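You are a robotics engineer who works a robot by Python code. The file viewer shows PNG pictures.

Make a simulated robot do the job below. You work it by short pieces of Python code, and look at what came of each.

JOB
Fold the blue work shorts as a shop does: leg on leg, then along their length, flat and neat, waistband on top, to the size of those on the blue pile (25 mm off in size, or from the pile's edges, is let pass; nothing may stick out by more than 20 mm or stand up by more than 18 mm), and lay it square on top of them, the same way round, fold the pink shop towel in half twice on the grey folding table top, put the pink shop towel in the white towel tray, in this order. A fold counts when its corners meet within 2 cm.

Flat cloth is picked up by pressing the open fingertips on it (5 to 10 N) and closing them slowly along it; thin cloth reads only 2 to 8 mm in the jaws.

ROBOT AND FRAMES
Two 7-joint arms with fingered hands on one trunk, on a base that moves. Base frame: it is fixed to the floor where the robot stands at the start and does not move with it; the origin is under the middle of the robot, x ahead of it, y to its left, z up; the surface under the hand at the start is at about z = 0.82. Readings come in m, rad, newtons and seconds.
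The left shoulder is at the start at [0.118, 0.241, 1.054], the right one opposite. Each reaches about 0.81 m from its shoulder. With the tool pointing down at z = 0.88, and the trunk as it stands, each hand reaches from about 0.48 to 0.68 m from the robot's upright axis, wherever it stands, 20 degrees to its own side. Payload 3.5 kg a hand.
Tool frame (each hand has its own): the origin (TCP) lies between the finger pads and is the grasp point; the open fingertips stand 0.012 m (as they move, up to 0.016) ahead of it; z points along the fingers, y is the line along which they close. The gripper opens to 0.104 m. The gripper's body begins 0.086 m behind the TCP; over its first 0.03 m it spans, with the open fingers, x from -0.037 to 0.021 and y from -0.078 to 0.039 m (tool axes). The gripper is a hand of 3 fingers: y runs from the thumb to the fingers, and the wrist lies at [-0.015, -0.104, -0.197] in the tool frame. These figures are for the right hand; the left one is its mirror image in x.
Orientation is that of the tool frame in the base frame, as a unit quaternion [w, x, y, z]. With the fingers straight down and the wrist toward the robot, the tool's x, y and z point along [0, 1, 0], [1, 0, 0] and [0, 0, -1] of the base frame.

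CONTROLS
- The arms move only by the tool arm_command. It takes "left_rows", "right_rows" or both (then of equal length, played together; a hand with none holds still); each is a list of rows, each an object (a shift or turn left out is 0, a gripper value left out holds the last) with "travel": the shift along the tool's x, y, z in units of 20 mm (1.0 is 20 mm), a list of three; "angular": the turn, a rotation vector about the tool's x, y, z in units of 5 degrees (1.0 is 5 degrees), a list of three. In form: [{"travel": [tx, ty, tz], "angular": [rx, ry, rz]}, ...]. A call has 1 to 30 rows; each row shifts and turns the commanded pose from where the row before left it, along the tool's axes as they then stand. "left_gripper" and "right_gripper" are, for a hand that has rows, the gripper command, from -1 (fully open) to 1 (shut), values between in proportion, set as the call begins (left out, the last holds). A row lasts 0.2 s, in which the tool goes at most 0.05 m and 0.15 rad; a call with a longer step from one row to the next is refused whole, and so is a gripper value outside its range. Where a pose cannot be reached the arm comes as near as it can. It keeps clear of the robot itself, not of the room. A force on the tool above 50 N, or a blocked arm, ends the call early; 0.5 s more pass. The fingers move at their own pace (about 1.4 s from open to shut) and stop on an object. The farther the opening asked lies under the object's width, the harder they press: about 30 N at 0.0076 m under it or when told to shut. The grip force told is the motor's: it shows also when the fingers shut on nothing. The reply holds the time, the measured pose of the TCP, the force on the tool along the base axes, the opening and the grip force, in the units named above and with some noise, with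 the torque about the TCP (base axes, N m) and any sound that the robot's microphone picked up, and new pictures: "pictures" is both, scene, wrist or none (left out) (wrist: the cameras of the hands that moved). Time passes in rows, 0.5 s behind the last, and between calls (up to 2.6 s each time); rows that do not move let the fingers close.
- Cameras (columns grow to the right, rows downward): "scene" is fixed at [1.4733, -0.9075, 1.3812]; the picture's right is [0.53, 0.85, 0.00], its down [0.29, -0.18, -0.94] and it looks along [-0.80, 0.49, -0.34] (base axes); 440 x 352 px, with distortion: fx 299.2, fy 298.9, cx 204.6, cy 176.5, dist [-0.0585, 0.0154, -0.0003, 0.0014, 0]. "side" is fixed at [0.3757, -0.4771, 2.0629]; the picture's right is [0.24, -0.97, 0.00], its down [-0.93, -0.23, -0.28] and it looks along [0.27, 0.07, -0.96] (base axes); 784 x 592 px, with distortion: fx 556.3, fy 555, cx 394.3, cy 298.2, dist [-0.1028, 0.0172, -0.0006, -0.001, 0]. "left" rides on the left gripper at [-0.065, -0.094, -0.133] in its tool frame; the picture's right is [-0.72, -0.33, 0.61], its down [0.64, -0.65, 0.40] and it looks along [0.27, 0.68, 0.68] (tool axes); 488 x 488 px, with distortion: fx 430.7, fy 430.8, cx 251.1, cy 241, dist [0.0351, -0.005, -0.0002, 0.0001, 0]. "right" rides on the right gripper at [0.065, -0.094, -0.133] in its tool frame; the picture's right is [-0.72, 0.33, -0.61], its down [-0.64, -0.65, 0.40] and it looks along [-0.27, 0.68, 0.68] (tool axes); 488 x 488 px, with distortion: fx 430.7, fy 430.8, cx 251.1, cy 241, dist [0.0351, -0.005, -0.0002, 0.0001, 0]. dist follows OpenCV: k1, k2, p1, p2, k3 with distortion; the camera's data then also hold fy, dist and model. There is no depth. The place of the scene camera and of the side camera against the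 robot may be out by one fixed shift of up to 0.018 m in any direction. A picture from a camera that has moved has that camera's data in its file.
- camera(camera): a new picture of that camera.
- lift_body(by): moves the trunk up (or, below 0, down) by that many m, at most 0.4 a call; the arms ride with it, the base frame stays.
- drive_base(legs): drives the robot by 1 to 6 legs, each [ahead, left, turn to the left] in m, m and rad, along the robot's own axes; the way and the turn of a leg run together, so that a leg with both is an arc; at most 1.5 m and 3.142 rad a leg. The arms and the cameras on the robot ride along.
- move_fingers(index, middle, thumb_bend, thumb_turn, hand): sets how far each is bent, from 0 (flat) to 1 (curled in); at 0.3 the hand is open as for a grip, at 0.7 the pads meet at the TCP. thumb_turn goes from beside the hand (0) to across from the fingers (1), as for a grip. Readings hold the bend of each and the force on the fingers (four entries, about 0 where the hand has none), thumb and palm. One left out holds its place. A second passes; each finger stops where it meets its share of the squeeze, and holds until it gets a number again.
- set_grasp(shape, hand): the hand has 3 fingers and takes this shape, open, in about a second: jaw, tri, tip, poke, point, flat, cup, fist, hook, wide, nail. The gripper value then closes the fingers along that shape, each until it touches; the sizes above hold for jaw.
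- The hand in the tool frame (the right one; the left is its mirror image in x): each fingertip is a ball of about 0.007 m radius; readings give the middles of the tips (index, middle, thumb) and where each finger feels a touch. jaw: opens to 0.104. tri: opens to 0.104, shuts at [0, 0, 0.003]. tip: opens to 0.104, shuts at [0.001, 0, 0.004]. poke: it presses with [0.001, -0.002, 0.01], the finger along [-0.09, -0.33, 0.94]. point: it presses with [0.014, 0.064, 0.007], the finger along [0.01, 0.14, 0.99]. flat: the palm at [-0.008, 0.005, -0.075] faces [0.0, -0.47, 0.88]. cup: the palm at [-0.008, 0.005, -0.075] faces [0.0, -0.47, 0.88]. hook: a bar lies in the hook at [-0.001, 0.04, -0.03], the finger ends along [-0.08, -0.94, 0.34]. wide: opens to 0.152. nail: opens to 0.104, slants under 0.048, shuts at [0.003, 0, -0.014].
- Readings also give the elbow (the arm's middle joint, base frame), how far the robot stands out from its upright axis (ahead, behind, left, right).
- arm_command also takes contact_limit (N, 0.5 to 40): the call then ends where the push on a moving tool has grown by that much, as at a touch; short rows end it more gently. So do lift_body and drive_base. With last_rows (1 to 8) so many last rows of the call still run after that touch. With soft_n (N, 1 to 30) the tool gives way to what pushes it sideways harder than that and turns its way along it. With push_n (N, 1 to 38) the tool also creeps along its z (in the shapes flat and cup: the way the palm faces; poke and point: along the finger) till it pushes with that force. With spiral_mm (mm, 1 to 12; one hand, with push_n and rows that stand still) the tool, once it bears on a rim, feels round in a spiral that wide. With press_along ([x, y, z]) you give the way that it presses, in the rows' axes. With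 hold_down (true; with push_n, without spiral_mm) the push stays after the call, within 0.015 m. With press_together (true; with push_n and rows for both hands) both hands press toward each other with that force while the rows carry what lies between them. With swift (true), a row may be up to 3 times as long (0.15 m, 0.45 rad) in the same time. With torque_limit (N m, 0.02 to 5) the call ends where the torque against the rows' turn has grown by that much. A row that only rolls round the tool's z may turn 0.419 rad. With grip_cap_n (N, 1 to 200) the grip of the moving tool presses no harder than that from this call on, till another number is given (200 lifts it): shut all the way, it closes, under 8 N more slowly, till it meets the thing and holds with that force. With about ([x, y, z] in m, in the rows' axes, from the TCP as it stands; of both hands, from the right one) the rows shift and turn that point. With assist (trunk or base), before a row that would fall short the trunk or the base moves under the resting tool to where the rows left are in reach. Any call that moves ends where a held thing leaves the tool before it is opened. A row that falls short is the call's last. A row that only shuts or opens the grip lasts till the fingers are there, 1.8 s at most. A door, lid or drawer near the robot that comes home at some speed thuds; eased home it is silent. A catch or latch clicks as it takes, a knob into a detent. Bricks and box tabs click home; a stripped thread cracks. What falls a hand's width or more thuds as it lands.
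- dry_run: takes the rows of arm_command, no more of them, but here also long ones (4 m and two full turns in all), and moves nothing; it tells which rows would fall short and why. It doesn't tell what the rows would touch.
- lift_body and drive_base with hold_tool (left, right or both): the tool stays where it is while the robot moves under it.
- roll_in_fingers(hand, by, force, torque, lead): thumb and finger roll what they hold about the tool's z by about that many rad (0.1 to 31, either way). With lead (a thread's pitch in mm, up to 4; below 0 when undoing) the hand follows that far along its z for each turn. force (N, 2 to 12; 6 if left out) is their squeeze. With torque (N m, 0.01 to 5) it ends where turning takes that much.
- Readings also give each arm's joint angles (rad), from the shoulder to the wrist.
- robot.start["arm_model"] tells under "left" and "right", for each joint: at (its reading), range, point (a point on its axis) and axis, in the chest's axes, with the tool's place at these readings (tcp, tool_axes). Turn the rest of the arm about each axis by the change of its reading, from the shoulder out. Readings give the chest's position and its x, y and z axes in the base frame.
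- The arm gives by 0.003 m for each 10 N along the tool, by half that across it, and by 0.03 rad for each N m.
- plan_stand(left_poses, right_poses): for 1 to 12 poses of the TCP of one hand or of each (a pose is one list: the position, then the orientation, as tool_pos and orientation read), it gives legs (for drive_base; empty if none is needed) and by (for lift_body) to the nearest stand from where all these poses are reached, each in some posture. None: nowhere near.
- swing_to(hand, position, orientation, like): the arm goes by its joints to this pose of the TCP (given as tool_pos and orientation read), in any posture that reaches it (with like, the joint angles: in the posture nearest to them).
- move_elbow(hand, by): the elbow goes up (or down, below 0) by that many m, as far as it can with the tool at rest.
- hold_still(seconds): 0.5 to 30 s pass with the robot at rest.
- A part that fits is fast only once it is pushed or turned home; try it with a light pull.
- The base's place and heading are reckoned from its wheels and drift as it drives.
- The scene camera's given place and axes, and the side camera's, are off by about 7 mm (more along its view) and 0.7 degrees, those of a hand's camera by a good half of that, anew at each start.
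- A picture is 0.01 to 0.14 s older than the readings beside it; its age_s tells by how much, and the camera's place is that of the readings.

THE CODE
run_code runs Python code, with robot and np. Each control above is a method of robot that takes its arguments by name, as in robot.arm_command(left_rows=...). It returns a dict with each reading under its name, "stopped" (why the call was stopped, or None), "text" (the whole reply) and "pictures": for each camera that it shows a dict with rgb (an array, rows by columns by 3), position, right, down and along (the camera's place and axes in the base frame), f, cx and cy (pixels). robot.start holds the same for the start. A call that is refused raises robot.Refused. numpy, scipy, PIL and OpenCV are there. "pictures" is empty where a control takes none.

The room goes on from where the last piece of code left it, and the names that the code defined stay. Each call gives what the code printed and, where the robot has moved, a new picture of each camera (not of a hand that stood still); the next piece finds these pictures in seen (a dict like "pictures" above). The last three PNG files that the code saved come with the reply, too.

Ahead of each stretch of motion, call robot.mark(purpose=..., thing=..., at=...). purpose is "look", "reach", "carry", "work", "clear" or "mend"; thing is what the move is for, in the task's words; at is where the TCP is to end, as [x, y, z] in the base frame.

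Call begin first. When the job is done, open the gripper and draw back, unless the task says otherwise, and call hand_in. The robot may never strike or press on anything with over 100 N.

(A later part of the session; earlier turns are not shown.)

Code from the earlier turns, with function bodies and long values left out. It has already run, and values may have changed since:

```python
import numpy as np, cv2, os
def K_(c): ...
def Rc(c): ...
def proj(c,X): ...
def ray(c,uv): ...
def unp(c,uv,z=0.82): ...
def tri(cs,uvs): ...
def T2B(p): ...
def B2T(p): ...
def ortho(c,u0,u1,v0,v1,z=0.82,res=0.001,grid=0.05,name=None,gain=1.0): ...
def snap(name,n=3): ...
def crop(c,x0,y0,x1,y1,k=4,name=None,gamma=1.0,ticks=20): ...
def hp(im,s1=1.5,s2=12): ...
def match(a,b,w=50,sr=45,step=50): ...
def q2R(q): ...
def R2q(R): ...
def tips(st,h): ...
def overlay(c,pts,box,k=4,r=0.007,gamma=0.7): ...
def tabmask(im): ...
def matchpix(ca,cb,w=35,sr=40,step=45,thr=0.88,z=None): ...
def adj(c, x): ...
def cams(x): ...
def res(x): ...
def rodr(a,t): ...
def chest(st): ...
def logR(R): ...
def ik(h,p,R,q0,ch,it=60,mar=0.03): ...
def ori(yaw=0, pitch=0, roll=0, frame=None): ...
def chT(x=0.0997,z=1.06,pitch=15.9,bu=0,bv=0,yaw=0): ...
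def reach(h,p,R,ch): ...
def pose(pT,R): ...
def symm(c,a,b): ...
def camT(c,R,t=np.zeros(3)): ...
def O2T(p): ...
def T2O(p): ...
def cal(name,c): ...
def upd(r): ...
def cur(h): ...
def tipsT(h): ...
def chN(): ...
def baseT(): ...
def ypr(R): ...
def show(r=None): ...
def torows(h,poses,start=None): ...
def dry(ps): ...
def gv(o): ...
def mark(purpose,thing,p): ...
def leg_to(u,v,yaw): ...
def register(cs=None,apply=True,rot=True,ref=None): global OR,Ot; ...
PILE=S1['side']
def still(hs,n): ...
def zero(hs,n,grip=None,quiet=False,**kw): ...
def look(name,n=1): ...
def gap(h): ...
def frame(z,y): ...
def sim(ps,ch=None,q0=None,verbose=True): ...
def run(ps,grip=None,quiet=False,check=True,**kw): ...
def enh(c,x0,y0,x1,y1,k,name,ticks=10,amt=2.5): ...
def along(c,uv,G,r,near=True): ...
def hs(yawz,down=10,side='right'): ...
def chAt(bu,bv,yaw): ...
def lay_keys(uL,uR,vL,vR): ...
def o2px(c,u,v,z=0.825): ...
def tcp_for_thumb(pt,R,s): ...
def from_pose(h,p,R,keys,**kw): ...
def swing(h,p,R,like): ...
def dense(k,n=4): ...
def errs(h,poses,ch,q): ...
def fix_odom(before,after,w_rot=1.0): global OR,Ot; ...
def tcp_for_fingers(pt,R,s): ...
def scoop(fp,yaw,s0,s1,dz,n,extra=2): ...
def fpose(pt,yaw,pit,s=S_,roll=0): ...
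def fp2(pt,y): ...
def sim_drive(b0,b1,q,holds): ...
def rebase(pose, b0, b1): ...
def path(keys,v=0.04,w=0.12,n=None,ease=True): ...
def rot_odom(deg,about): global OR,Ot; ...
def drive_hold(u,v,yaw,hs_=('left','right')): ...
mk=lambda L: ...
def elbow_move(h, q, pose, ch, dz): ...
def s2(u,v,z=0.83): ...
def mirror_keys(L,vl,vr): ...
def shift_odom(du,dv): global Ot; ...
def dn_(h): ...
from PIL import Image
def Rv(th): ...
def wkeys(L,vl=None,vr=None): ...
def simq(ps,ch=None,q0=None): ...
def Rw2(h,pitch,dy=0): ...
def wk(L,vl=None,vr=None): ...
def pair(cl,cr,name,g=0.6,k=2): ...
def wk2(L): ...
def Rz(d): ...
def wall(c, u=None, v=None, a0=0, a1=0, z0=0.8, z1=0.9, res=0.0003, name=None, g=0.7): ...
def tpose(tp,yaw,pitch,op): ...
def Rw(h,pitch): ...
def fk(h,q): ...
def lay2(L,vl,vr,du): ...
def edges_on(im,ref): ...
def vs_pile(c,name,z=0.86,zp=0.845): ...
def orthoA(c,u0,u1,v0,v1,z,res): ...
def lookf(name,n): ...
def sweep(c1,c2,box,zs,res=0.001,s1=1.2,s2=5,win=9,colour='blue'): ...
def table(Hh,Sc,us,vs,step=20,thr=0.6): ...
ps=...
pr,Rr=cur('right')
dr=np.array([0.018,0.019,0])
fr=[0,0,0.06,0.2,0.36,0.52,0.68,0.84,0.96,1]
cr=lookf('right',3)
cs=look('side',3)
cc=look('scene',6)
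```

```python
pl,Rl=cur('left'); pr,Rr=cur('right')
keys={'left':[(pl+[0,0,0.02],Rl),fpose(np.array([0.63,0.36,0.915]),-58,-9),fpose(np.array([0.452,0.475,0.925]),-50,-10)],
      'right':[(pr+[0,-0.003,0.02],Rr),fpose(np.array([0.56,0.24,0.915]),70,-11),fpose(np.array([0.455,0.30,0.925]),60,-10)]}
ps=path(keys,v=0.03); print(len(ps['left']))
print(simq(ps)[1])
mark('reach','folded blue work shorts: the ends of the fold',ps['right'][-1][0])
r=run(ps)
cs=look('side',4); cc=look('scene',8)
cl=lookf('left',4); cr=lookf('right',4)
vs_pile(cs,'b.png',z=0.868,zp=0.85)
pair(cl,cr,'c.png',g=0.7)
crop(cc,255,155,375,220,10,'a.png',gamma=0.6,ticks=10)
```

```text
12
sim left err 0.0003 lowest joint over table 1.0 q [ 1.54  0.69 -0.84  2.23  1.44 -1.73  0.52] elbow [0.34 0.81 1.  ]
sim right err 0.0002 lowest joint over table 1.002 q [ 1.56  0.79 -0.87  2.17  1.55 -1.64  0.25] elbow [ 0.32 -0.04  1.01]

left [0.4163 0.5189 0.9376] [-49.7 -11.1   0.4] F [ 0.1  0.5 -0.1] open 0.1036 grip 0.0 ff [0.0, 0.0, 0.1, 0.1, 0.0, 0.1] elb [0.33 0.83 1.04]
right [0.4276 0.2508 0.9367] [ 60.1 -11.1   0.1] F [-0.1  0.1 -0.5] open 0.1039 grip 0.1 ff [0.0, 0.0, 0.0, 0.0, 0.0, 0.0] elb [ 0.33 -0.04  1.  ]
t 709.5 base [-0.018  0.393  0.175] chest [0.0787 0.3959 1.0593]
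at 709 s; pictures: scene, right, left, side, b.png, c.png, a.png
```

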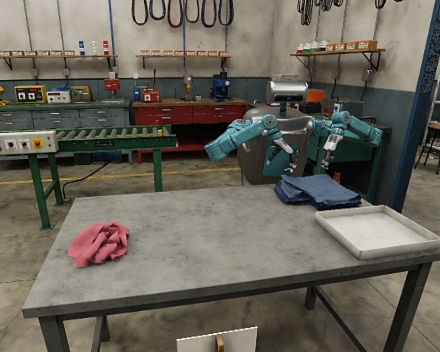

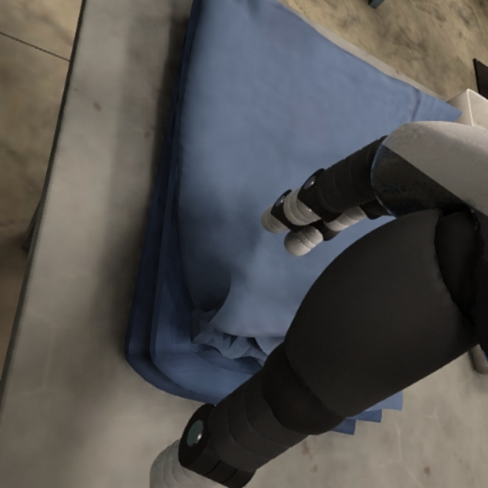

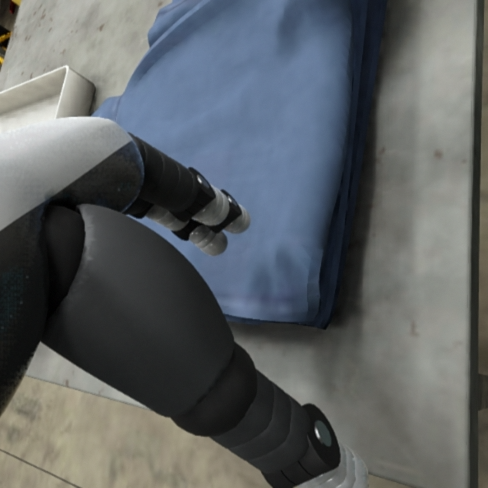

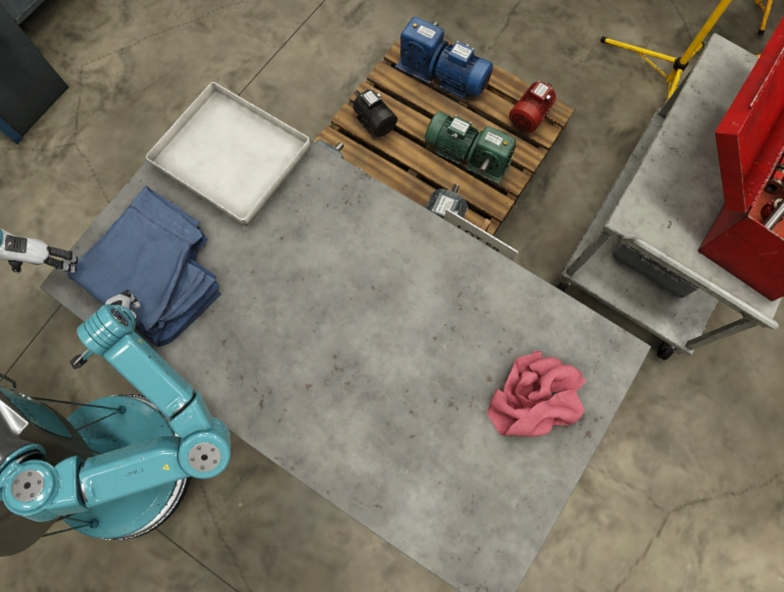

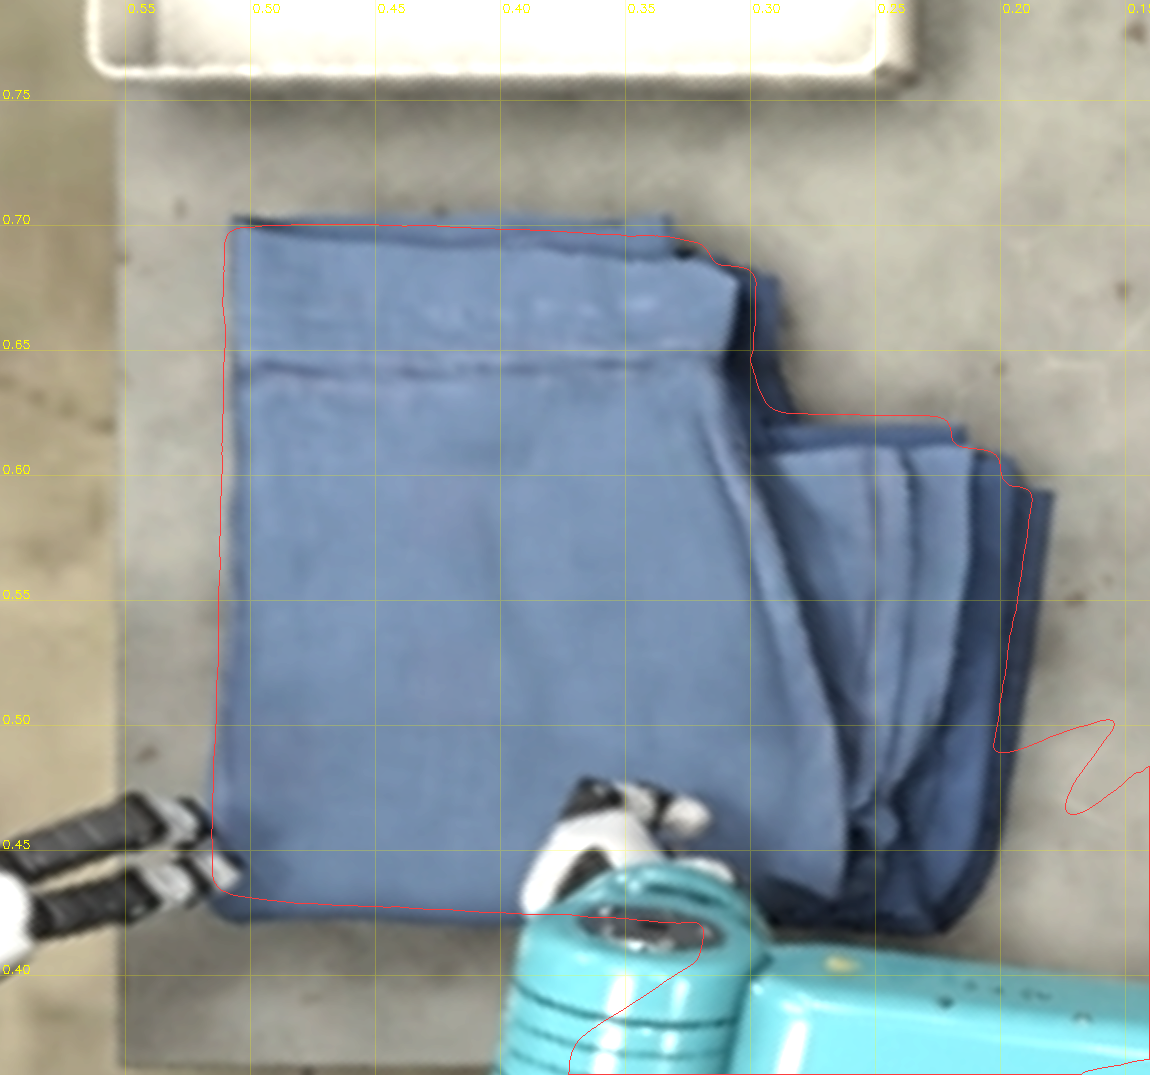

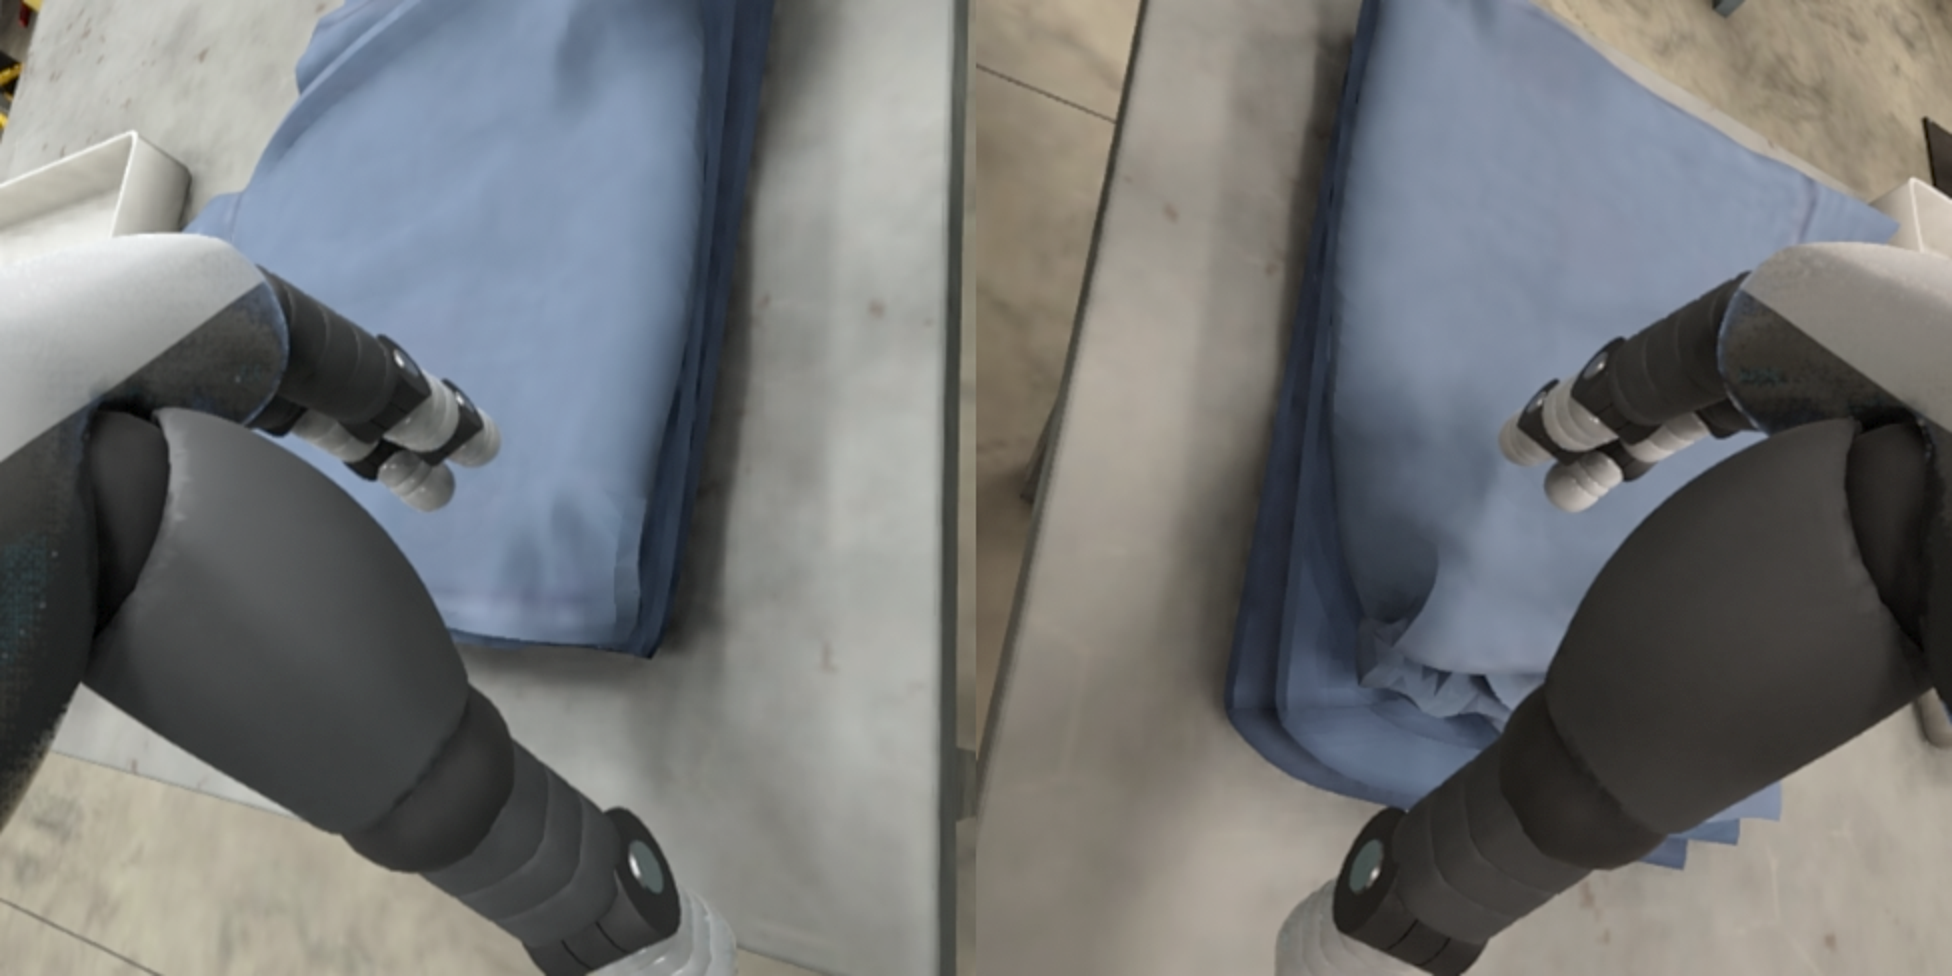

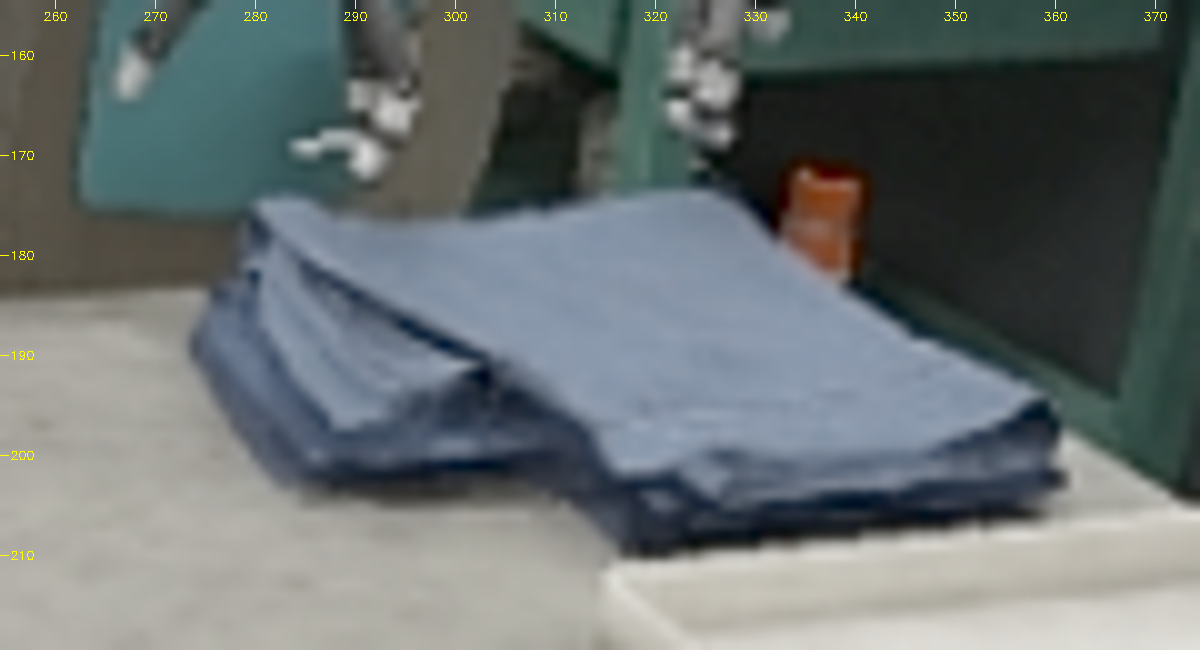

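```python
pts=list(tipsT('left'))+list(tipsT('right'))
Image.fromarray(overlay(cc,pts,(255,150,345,195),14)).save('a.png')
uvs=proj(cs,np.array([[0.433,0.266,0.868]]))[0]
print('right peak',tri([cr,cs],[(211,322),uvs]),tri([cr,cc],[(211,322),(279.8,174.8)]))
Hh,Sc,us,vs=sweep(cl,cr,(0.42,0.72,0.22,0.53),np.arange(0.845,0.905,0.001))
table(Hh,Sc,us,vs)
for uv,u_ in [((284,174.2),0.44),((296,176.6),0.435),((310,175.3),0.435),((324,173.2),0.435),((358,194.3),0.695),((326,199.3),0.70),((302,190.5),0.61)]:
    d=ray(cc,np.array([uv]))[0] if 0 else None
    a_=unp(cc,np.array([uv]),0.85)[0]; c0_=cc['position']; t_=(u_-c0_[0])/(a_[0]-c0_[0]); print(uv,(c0_+t_*(a_-c0_)).round(3))
crop(cr,160,250,300,400,8,'b.png',gamma=0.7)
```

```text
right peak (array([0.4345, 0.2535, 0.8923]), [0.0002, 0.0002]) (array([0.4345, 0.2537, 0.8923]), [0.0004, 0.0004])
      0.52 0.50 0.48 0.46 0.44 0.42 0.40 0.38 0.36 0.34 0.32 0.30 0.28 0.26 0.24 0.22
0.71     .    .    .    .    .    .    .    .    .    .    .    .    .    .    .    .
0.69     .    .    .    .    .    .    .    .    .    .    .    .    .    .    .    .
0.67     .    .    .    .    .    .    .    .    .    .    .    .    .    .    .    .
0.65     .    .    .    .    .    .    .    .    .    .    .    .    .    .    .    .
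0.63     .    .    .    .    .    .    .    .    .    .    .    .    .    .    .    .
0.61     .    .    .    .    .    .    .    .    .    .    .    .    .    .    .    .
0.59     .    .    .    .    .    .    .    .    .    .    .    .    .    .    .    .
0.57     .    .    .    .    .    .    .    .    .    .    .    .    .    .    .    .
0.55     .    .    .    .    .    .    .    .    .    .    .    .    .    .    .    .
0.53     .    .    .    .    .    .    .  870    .    .    .    .    .    .    .    .
0.51     .    .    .    .    .    .    .  869    .    .    .  871    .    .    .    .
0.49     .  873    .    .    .    .  868  869  872    .  864  871    .    .    .    .
0.47     .  870  870    .  871  871  870  871  872  870  870  872    .    .    .    .
0.45     .    .    .  864  860  861  845  874  872  871  878    .    .    .    .    .
0.43     .    .    .  868  881  874  873  873  867  867  871    .    .    .    .    .
(284, 174.2) [0.44  0.273 0.896]
(296, 176.6) [0.435 0.341 0.877]
(310, 175.3) [0.435 0.416 0.879]
(324, 173.2) [0.435 0.493 0.885]
(358, 194.3) [0.695 0.494 0.881]
(326, 199.3) [0.7   0.34  0.874]
(302, 190.5) [0.61  0.279 0.881]
at 709 s; pictures: a.png, b.png
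```

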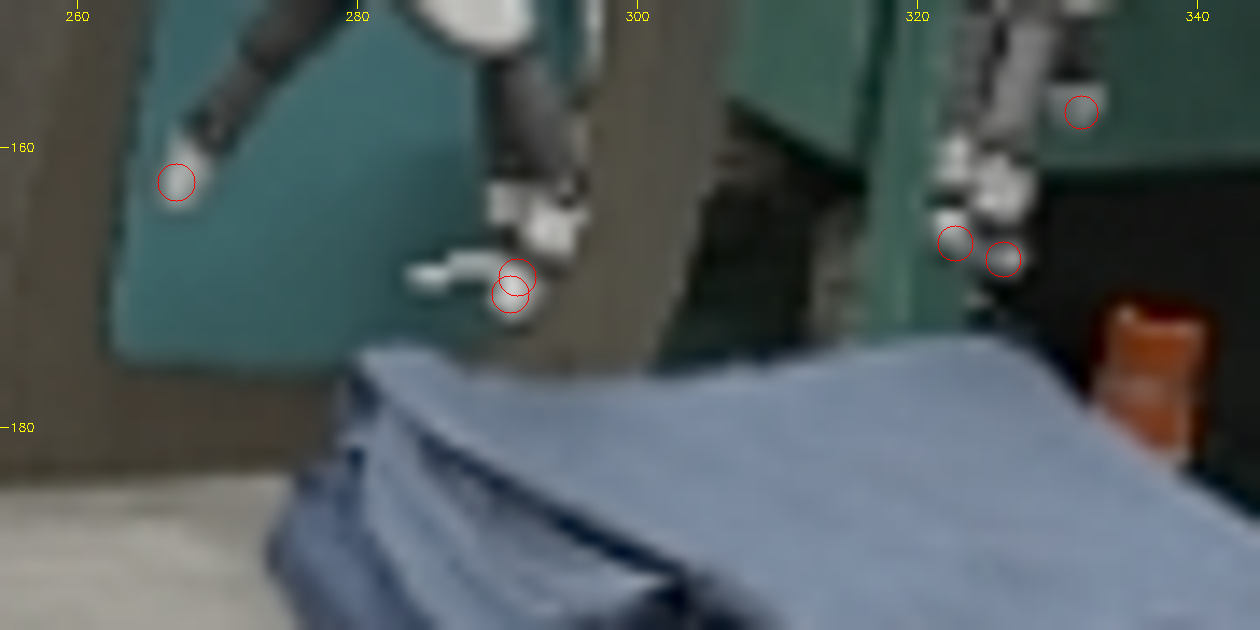

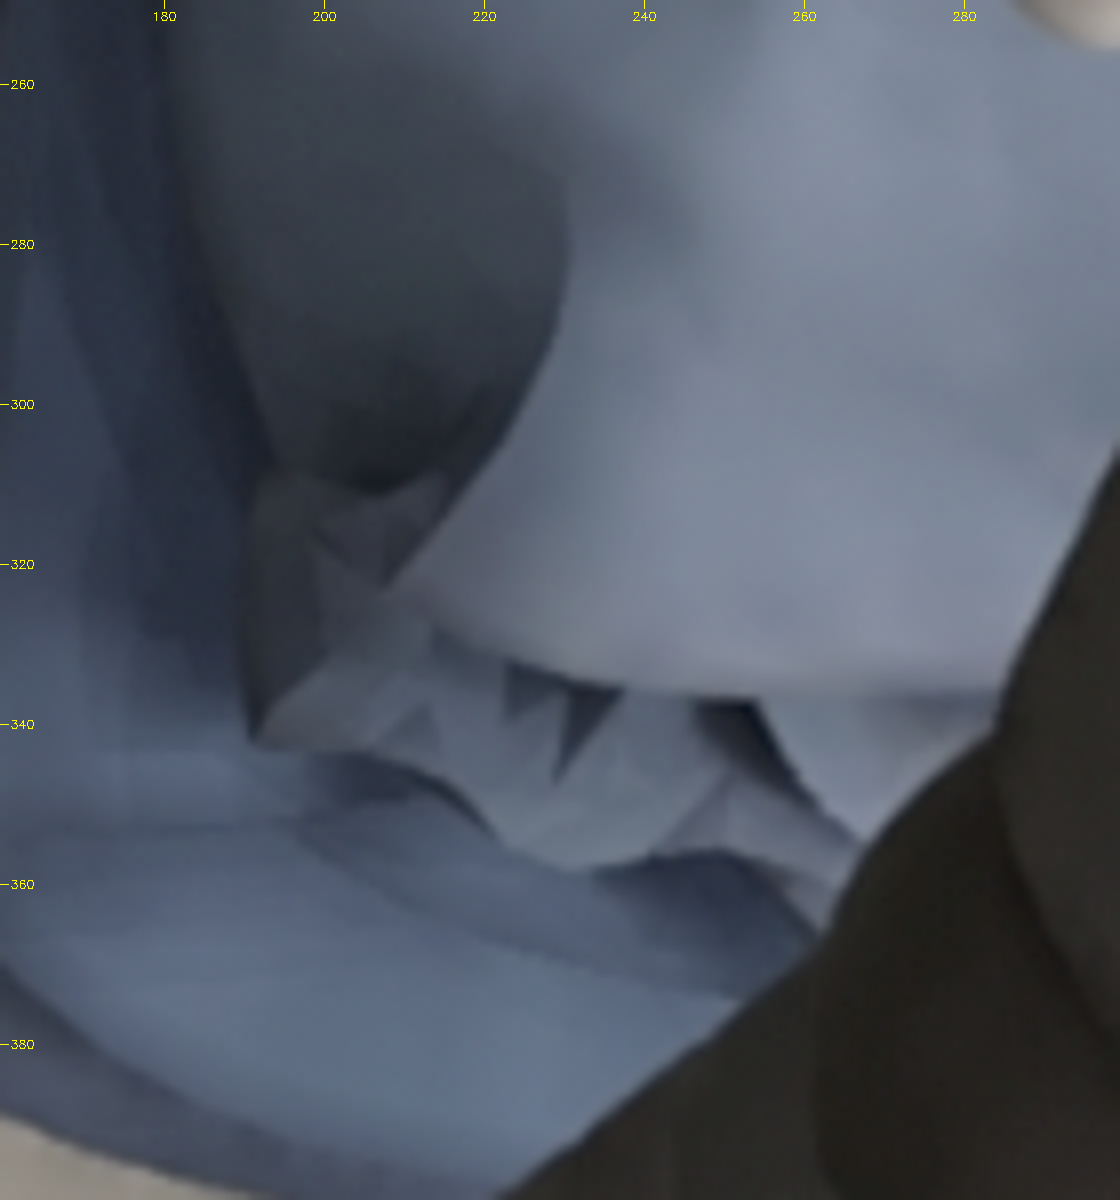

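```python
keys={'left':[fpose(np.array([0.443,0.490,0.895]),-50,-10),fpose(np.array([0.443,0.492,0.865]),-50,-10)],
      'right':[fpose(np.array([0.415,0.312,0.897]),60,-10),fpose(np.array([0.409,0.312,0.868]),60,-10)]}
ps=path(keys,v=0.016); print(len(ps['left']))
qq,t_=simq(ps); print(t_)
KH=[fpose(np.array([0.415,0.295,0.867]),60,-10),fpose(np.array([0.420,0.278,0.866]),60,-10),fpose(np.array([0.421,0.255,0.866]),60,-10),fpose(np.array([0.420,0.222,0.866]),60,-10)]
print(simq(from_pose('right',*ps['right'][-1],KH,v=0.01),None,qq)[1])
mark('work','folded blue work shorts: flatten the ends of the fold',KH[-1][0])
r=run(ps,quiet=True)
r=zero(['left'],4,push_n=7,press_along=dn_('left'),hold_down=True)
print(tipsT('left'),tipsT('right'))
ps=path({'right':KH[:3]},v=0.009); r=run(ps)
cr=lookf('right',3); cc=look('scene',6)
crop(cr,150,130,350,330,6,'b.png',gamma=0.7)
crop(cc,255,155,375,220,10,'a.png',gamma=0.6,ticks=10)
```

```text
7
sim left err 0.0003 lowest joint over table 1.004 q [ 1.54  0.88 -1.08  2.34  1.38 -1.48  0.51] elbow [0.3  0.85 1.  ]
sim right err 0.0001 lowest joint over table 0.977 q [ 1.41  0.84 -0.9   2.39  1.42 -1.57  0.38] elbow [ 0.3  -0.05  0.98]

sim right err 0.0002 lowest joint over table 0.977 q [ 1.28  1.18 -0.77  2.35  1.59 -1.44  0.05] elbow [ 0.22 -0.12  1.  ]

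left [0.4046 0.5374 0.8785] [-49.9  -9.5  -0.3] F [-1.3  1.   6. ] open 0.1017 grip 0.0 ff [0.1, 0.0, 0.0, 0.0, 0.0, 0.0] elb [0.3  0.86 1.  ]
right [0.3825 0.2635 0.8813] [59.5 -9.9 -0.4] F [-0.  -0.2  0.3] open 0.1039 grip 0.1 ff [0.0, 0.1, 0.0, 0.0, 0.0, 0.0] elb [ 0.3  -0.05  0.98]
t 712.5 base [-0.018  0.393  0.175] chest [0.0789 0.3934 1.0591]
[[0.4374 0.4888 0.8665]
 [0.4503 0.5004 0.8646]
 [0.366  0.5828 0.8858]] [[0.4062 0.3165 0.8683]
 [0.4207 0.3068 0.8679]
 [0.3525 0.2123 0.8897]]
left [0.4045 0.5373 0.878 ] [-50.   -9.2  -0.2] F [-0.9 -0.9  6.2] open 0.0999 grip 0.1 ff [0.0, 0.0, 0.1, 0.0, 0.0, 0.0] elb [0.29 0.86 1.  ]
right [0.3905 0.2042 0.8793] [ 60.4 -10.    0.2] F [ 0.4 -0.   1.1] open 0.1039 grip 0.0 ff [0.0, 0.1, 0.0, 0.1, 0.0, 0.0] elb [ 0.25 -0.1   0.99]
t 714.7 base [-0.018  0.393  0.175] chest [0.0789 0.3933 1.0591]
at 715 s; pictures: scene, right, left, side, b.png, a.png
```

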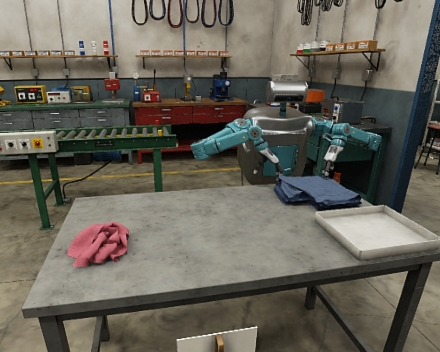

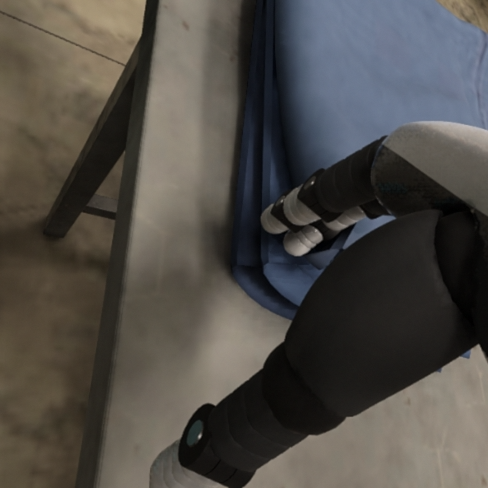

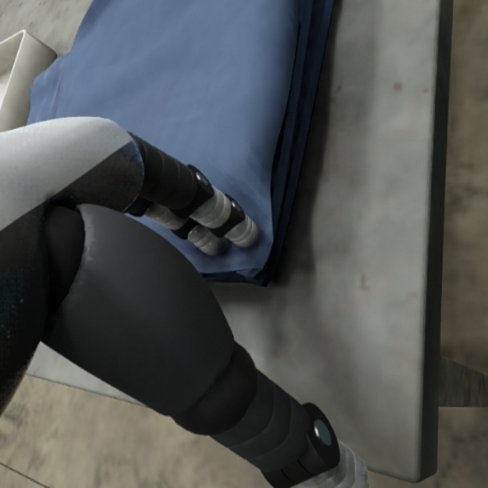

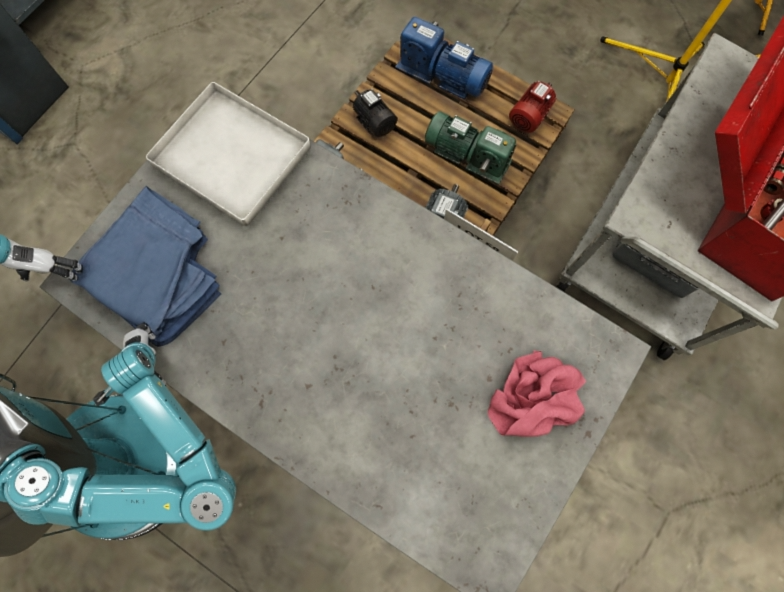

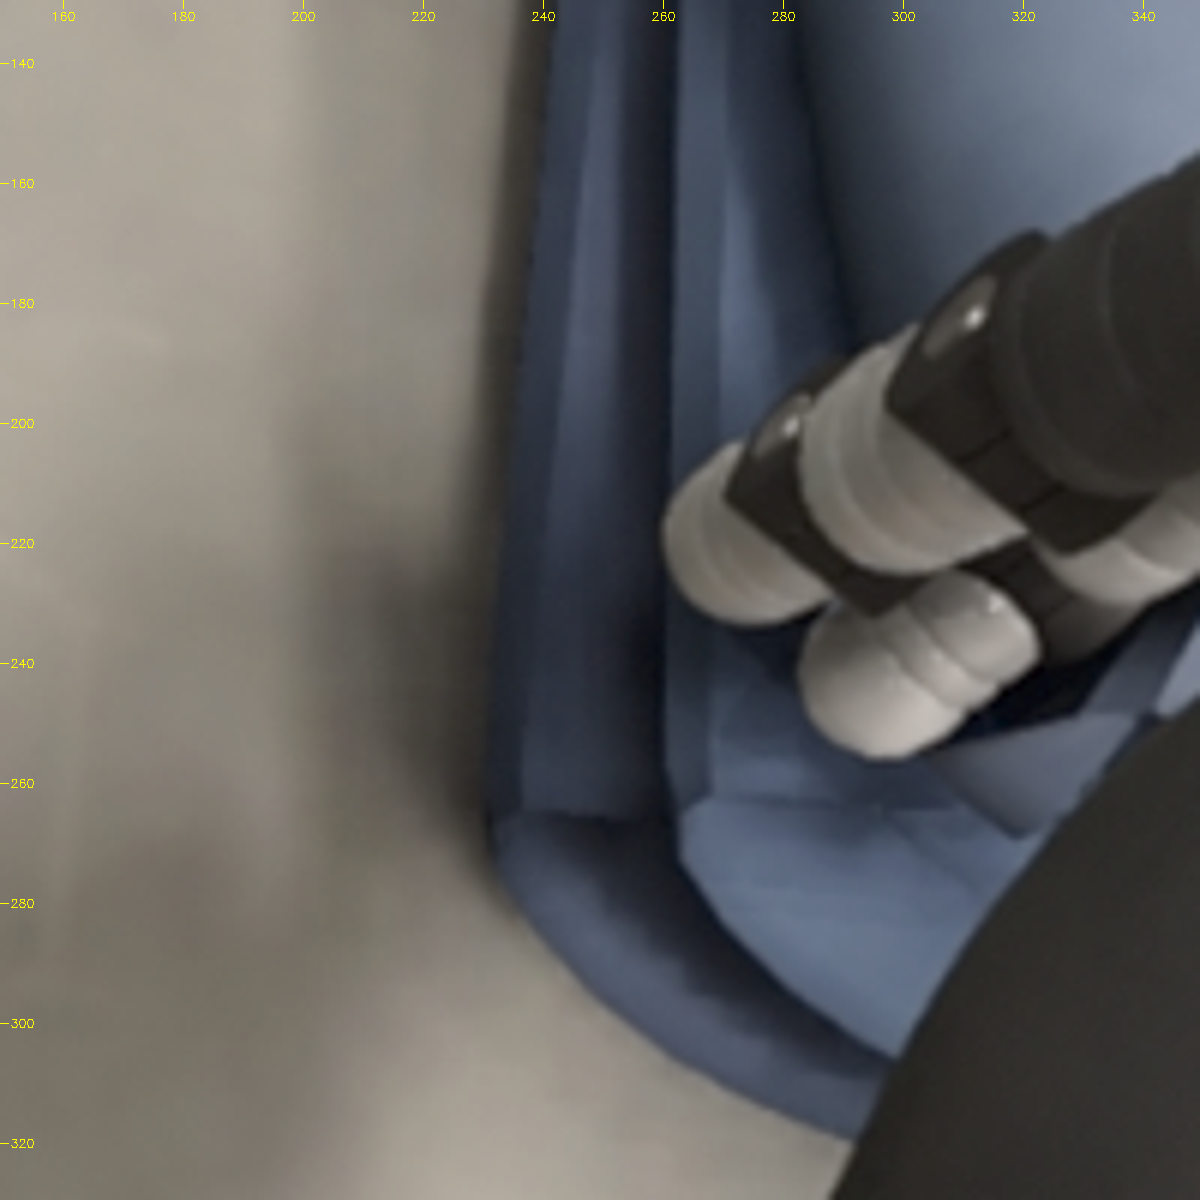

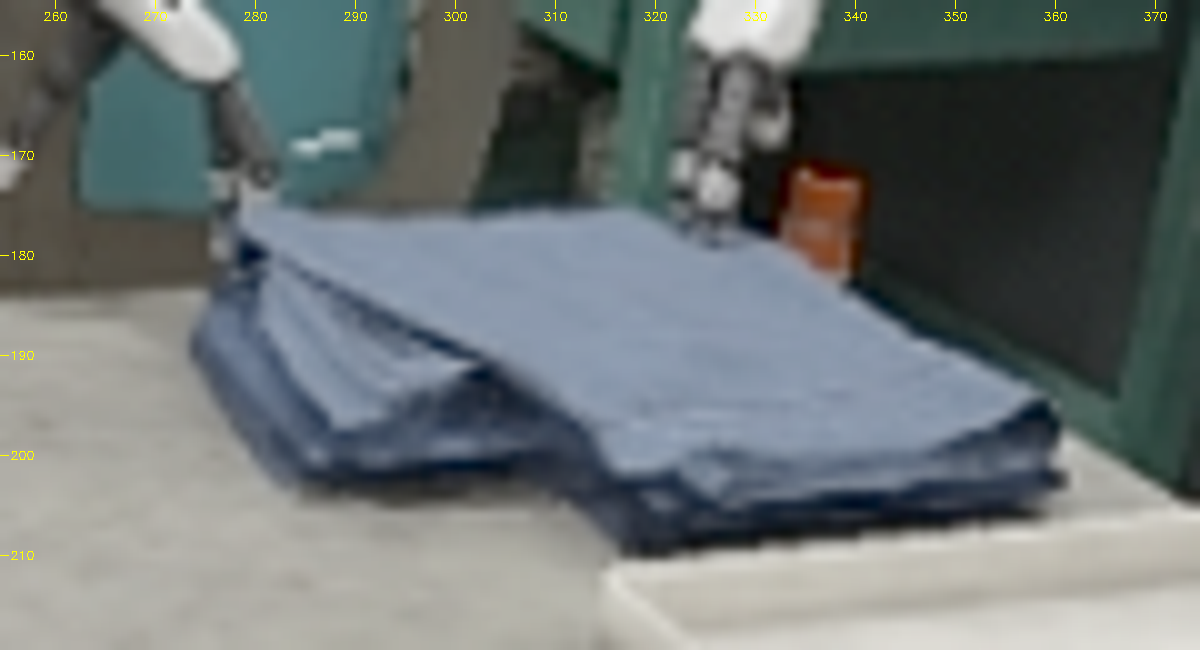

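```python
show()
print(KH)
```

```text
left [0.4045 0.5373 0.878 ] [-50.   -9.2  -0.2] F [-0.9 -0.9  6.2] open 0.0999 grip 0.1 ff [0.0, 0.0, 0.1, 0.0, 0.0, 0.0] elb [0.29 0.86 1.  ]
right [0.3905 0.2042 0.8793] [ 60.4 -10.    0.2] F [ 0.4 -0.   1.1] open 0.1039 grip 0.0 ff [0.0, 0.1, 0.0, 0.1, 0.0, 0.0] elb [ 0.25 -0.1   0.99]
t 714.7 base [-0.018  0.393  0.175] chest [0.0789 0.3933 1.0591]
[(array([0.386 , 0.2449, 0.8813]), array([[-0.866 ,  0.4924, -0.0868],
       [ 0.5   ,  0.8529, -0.1504],
       [ 0.    , -0.1736, -0.9848]])), (array([0.391 , 0.2279, 0.8803]), array([[-0.866 ,  0.4924, -0.0868],
       [ 0.5   ,  0.8529, -0.1504],
       [ 0.    , -0.1736, -0.9848]])), (array([0.392 , 0.2049, 0.8803]), array([[-0.866 ,  0.4924, -0.0868],
       [ 0.5   ,  0.8529, -0.1504],
       [ 0.    , -0.1736, -0.9848]])), (array([0.391 , 0.1719, 0.8803]), array([[-0.866 ,  0.4924, -0.0868],
       [ 0.5   ,  0.8529, -0.1504],
       [ 0.    , -0.1736, -0.9848]]))]
at 715 s; pictures: none, as the robot has not moved
```

```python
mark('work','blue work shorts',KH[-1][0])
r=run(path({'right':[KH[-1]]},v=0.012),contact_limit=8)
cs=look('scene',4); cd_=look('side',4); cr=look('right',2)
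from PIL import Image
Image.fromarray(cs['rgb']).resize((880,704),Image.LANCZOS).save('a.png')
Image.fromarray(cd_['rgb']).save('b.png')
Image.fromarray(cr['rgb']).resize((900,900),Image.LANCZOS).save('c.png')
```

```text
left [0.4044 0.5374 0.8782] [-50.   -9.2  -0.3] F [-2.4  0.2  9. ] open 0.1004 grip 0.1 ff [0.0, 0.0, 0.0, 0.1, 0.1, 0.1] elb [0.29 0.86 1.  ]
right [0.3918 0.1716 0.8809] [ 60.4 -10.    0.2] F [-0.4 -0.  -0.5] open 0.1039 grip 0.1 ff [0.0, 0.0, 0.1, 0.0, 0.1, 0.0] elb [ 0.23 -0.11  1.01]
t 716.5 base [-0.018  0.393  0.175] chest [0.0788 0.3932 1.0591]
at 716 s; pictures: scene, right, side, a.png, b.png, c.png
```

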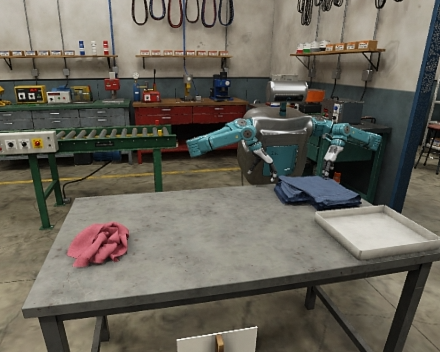

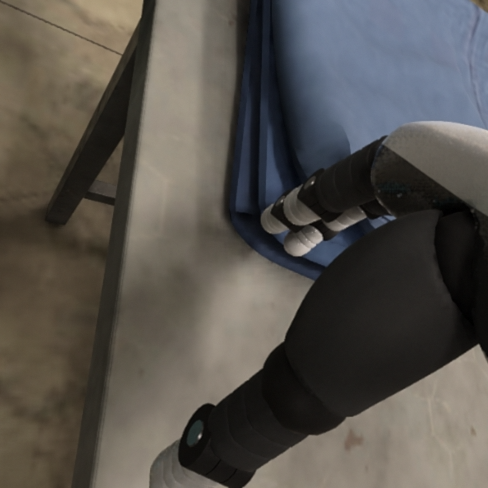

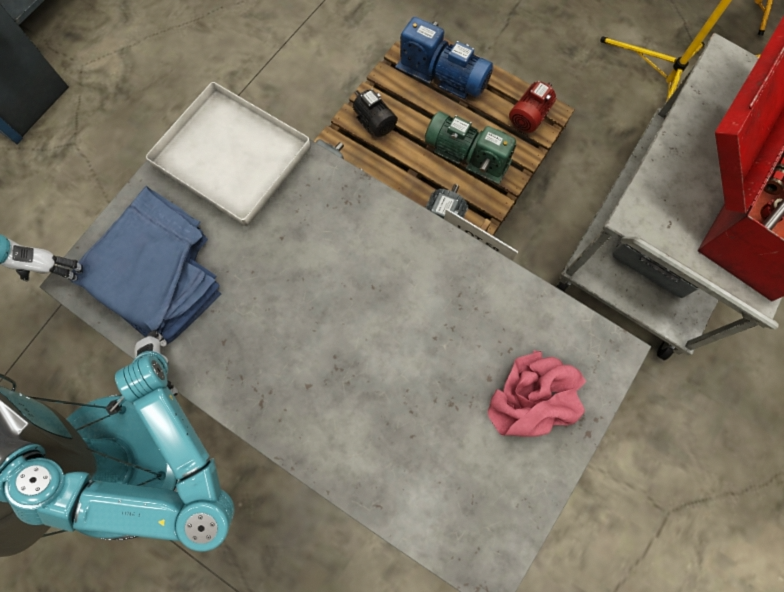

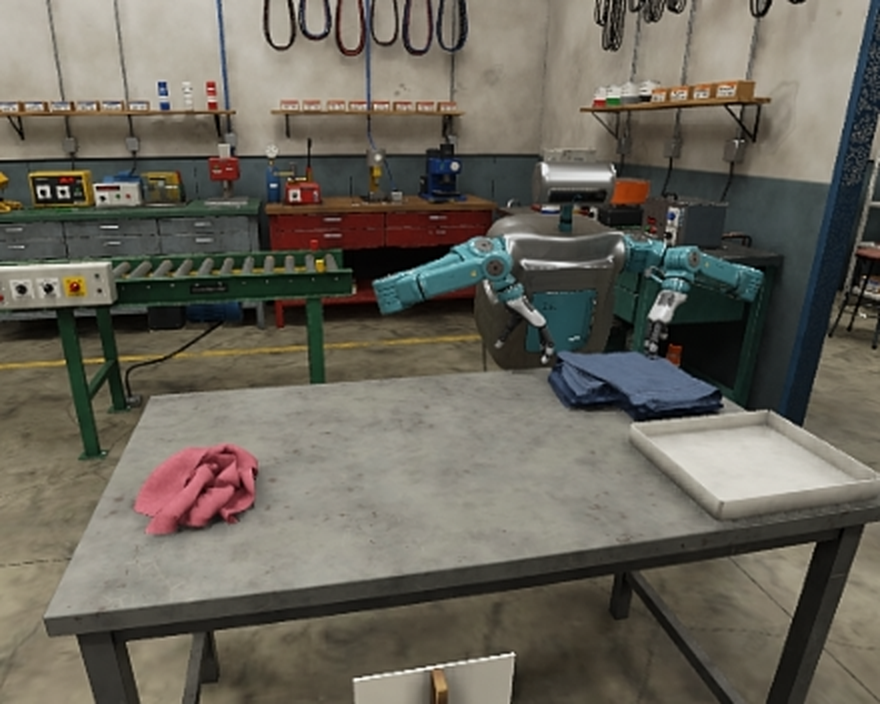

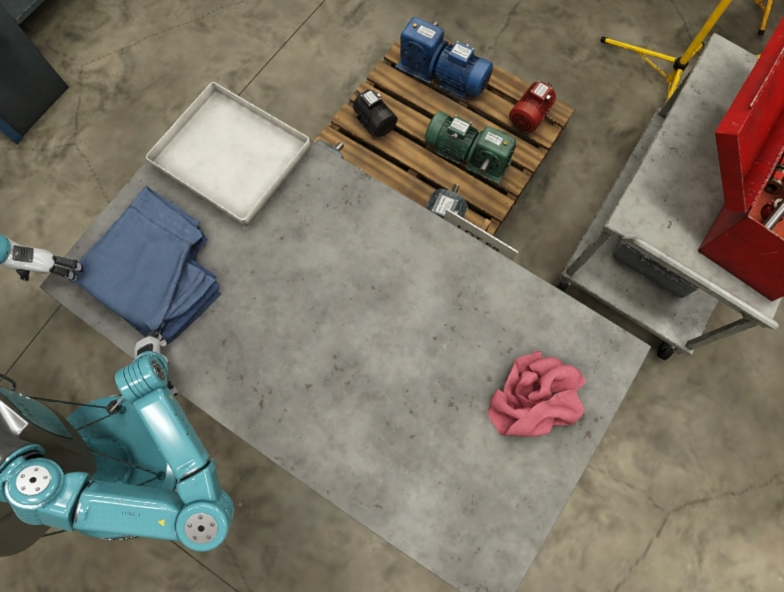

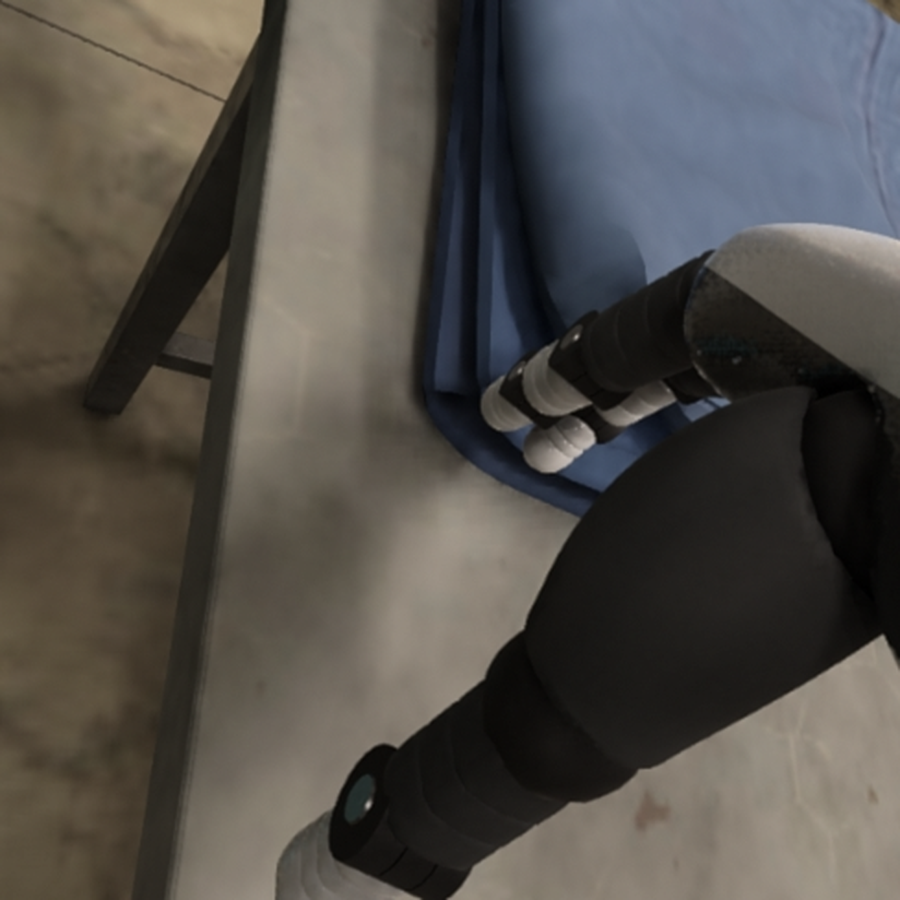

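```python
cs=lookf('scene',24); cd_=lookf('side',6); cl=look('left',2)
crop(cs,265,160,370,220,10,'a.png',gamma=0.7,ticks=10)
crop(cd_,60,170,240,360,5,'b.png',gamma=0.7)
wall(cs,u=0.437,a0=0.18,a1=0.56,z0=0.81,z1=0.92,res=0.0004,name='c.png',g=0.7)
```

```text
at 716 s; pictures: a.png, b.png, c.png
```

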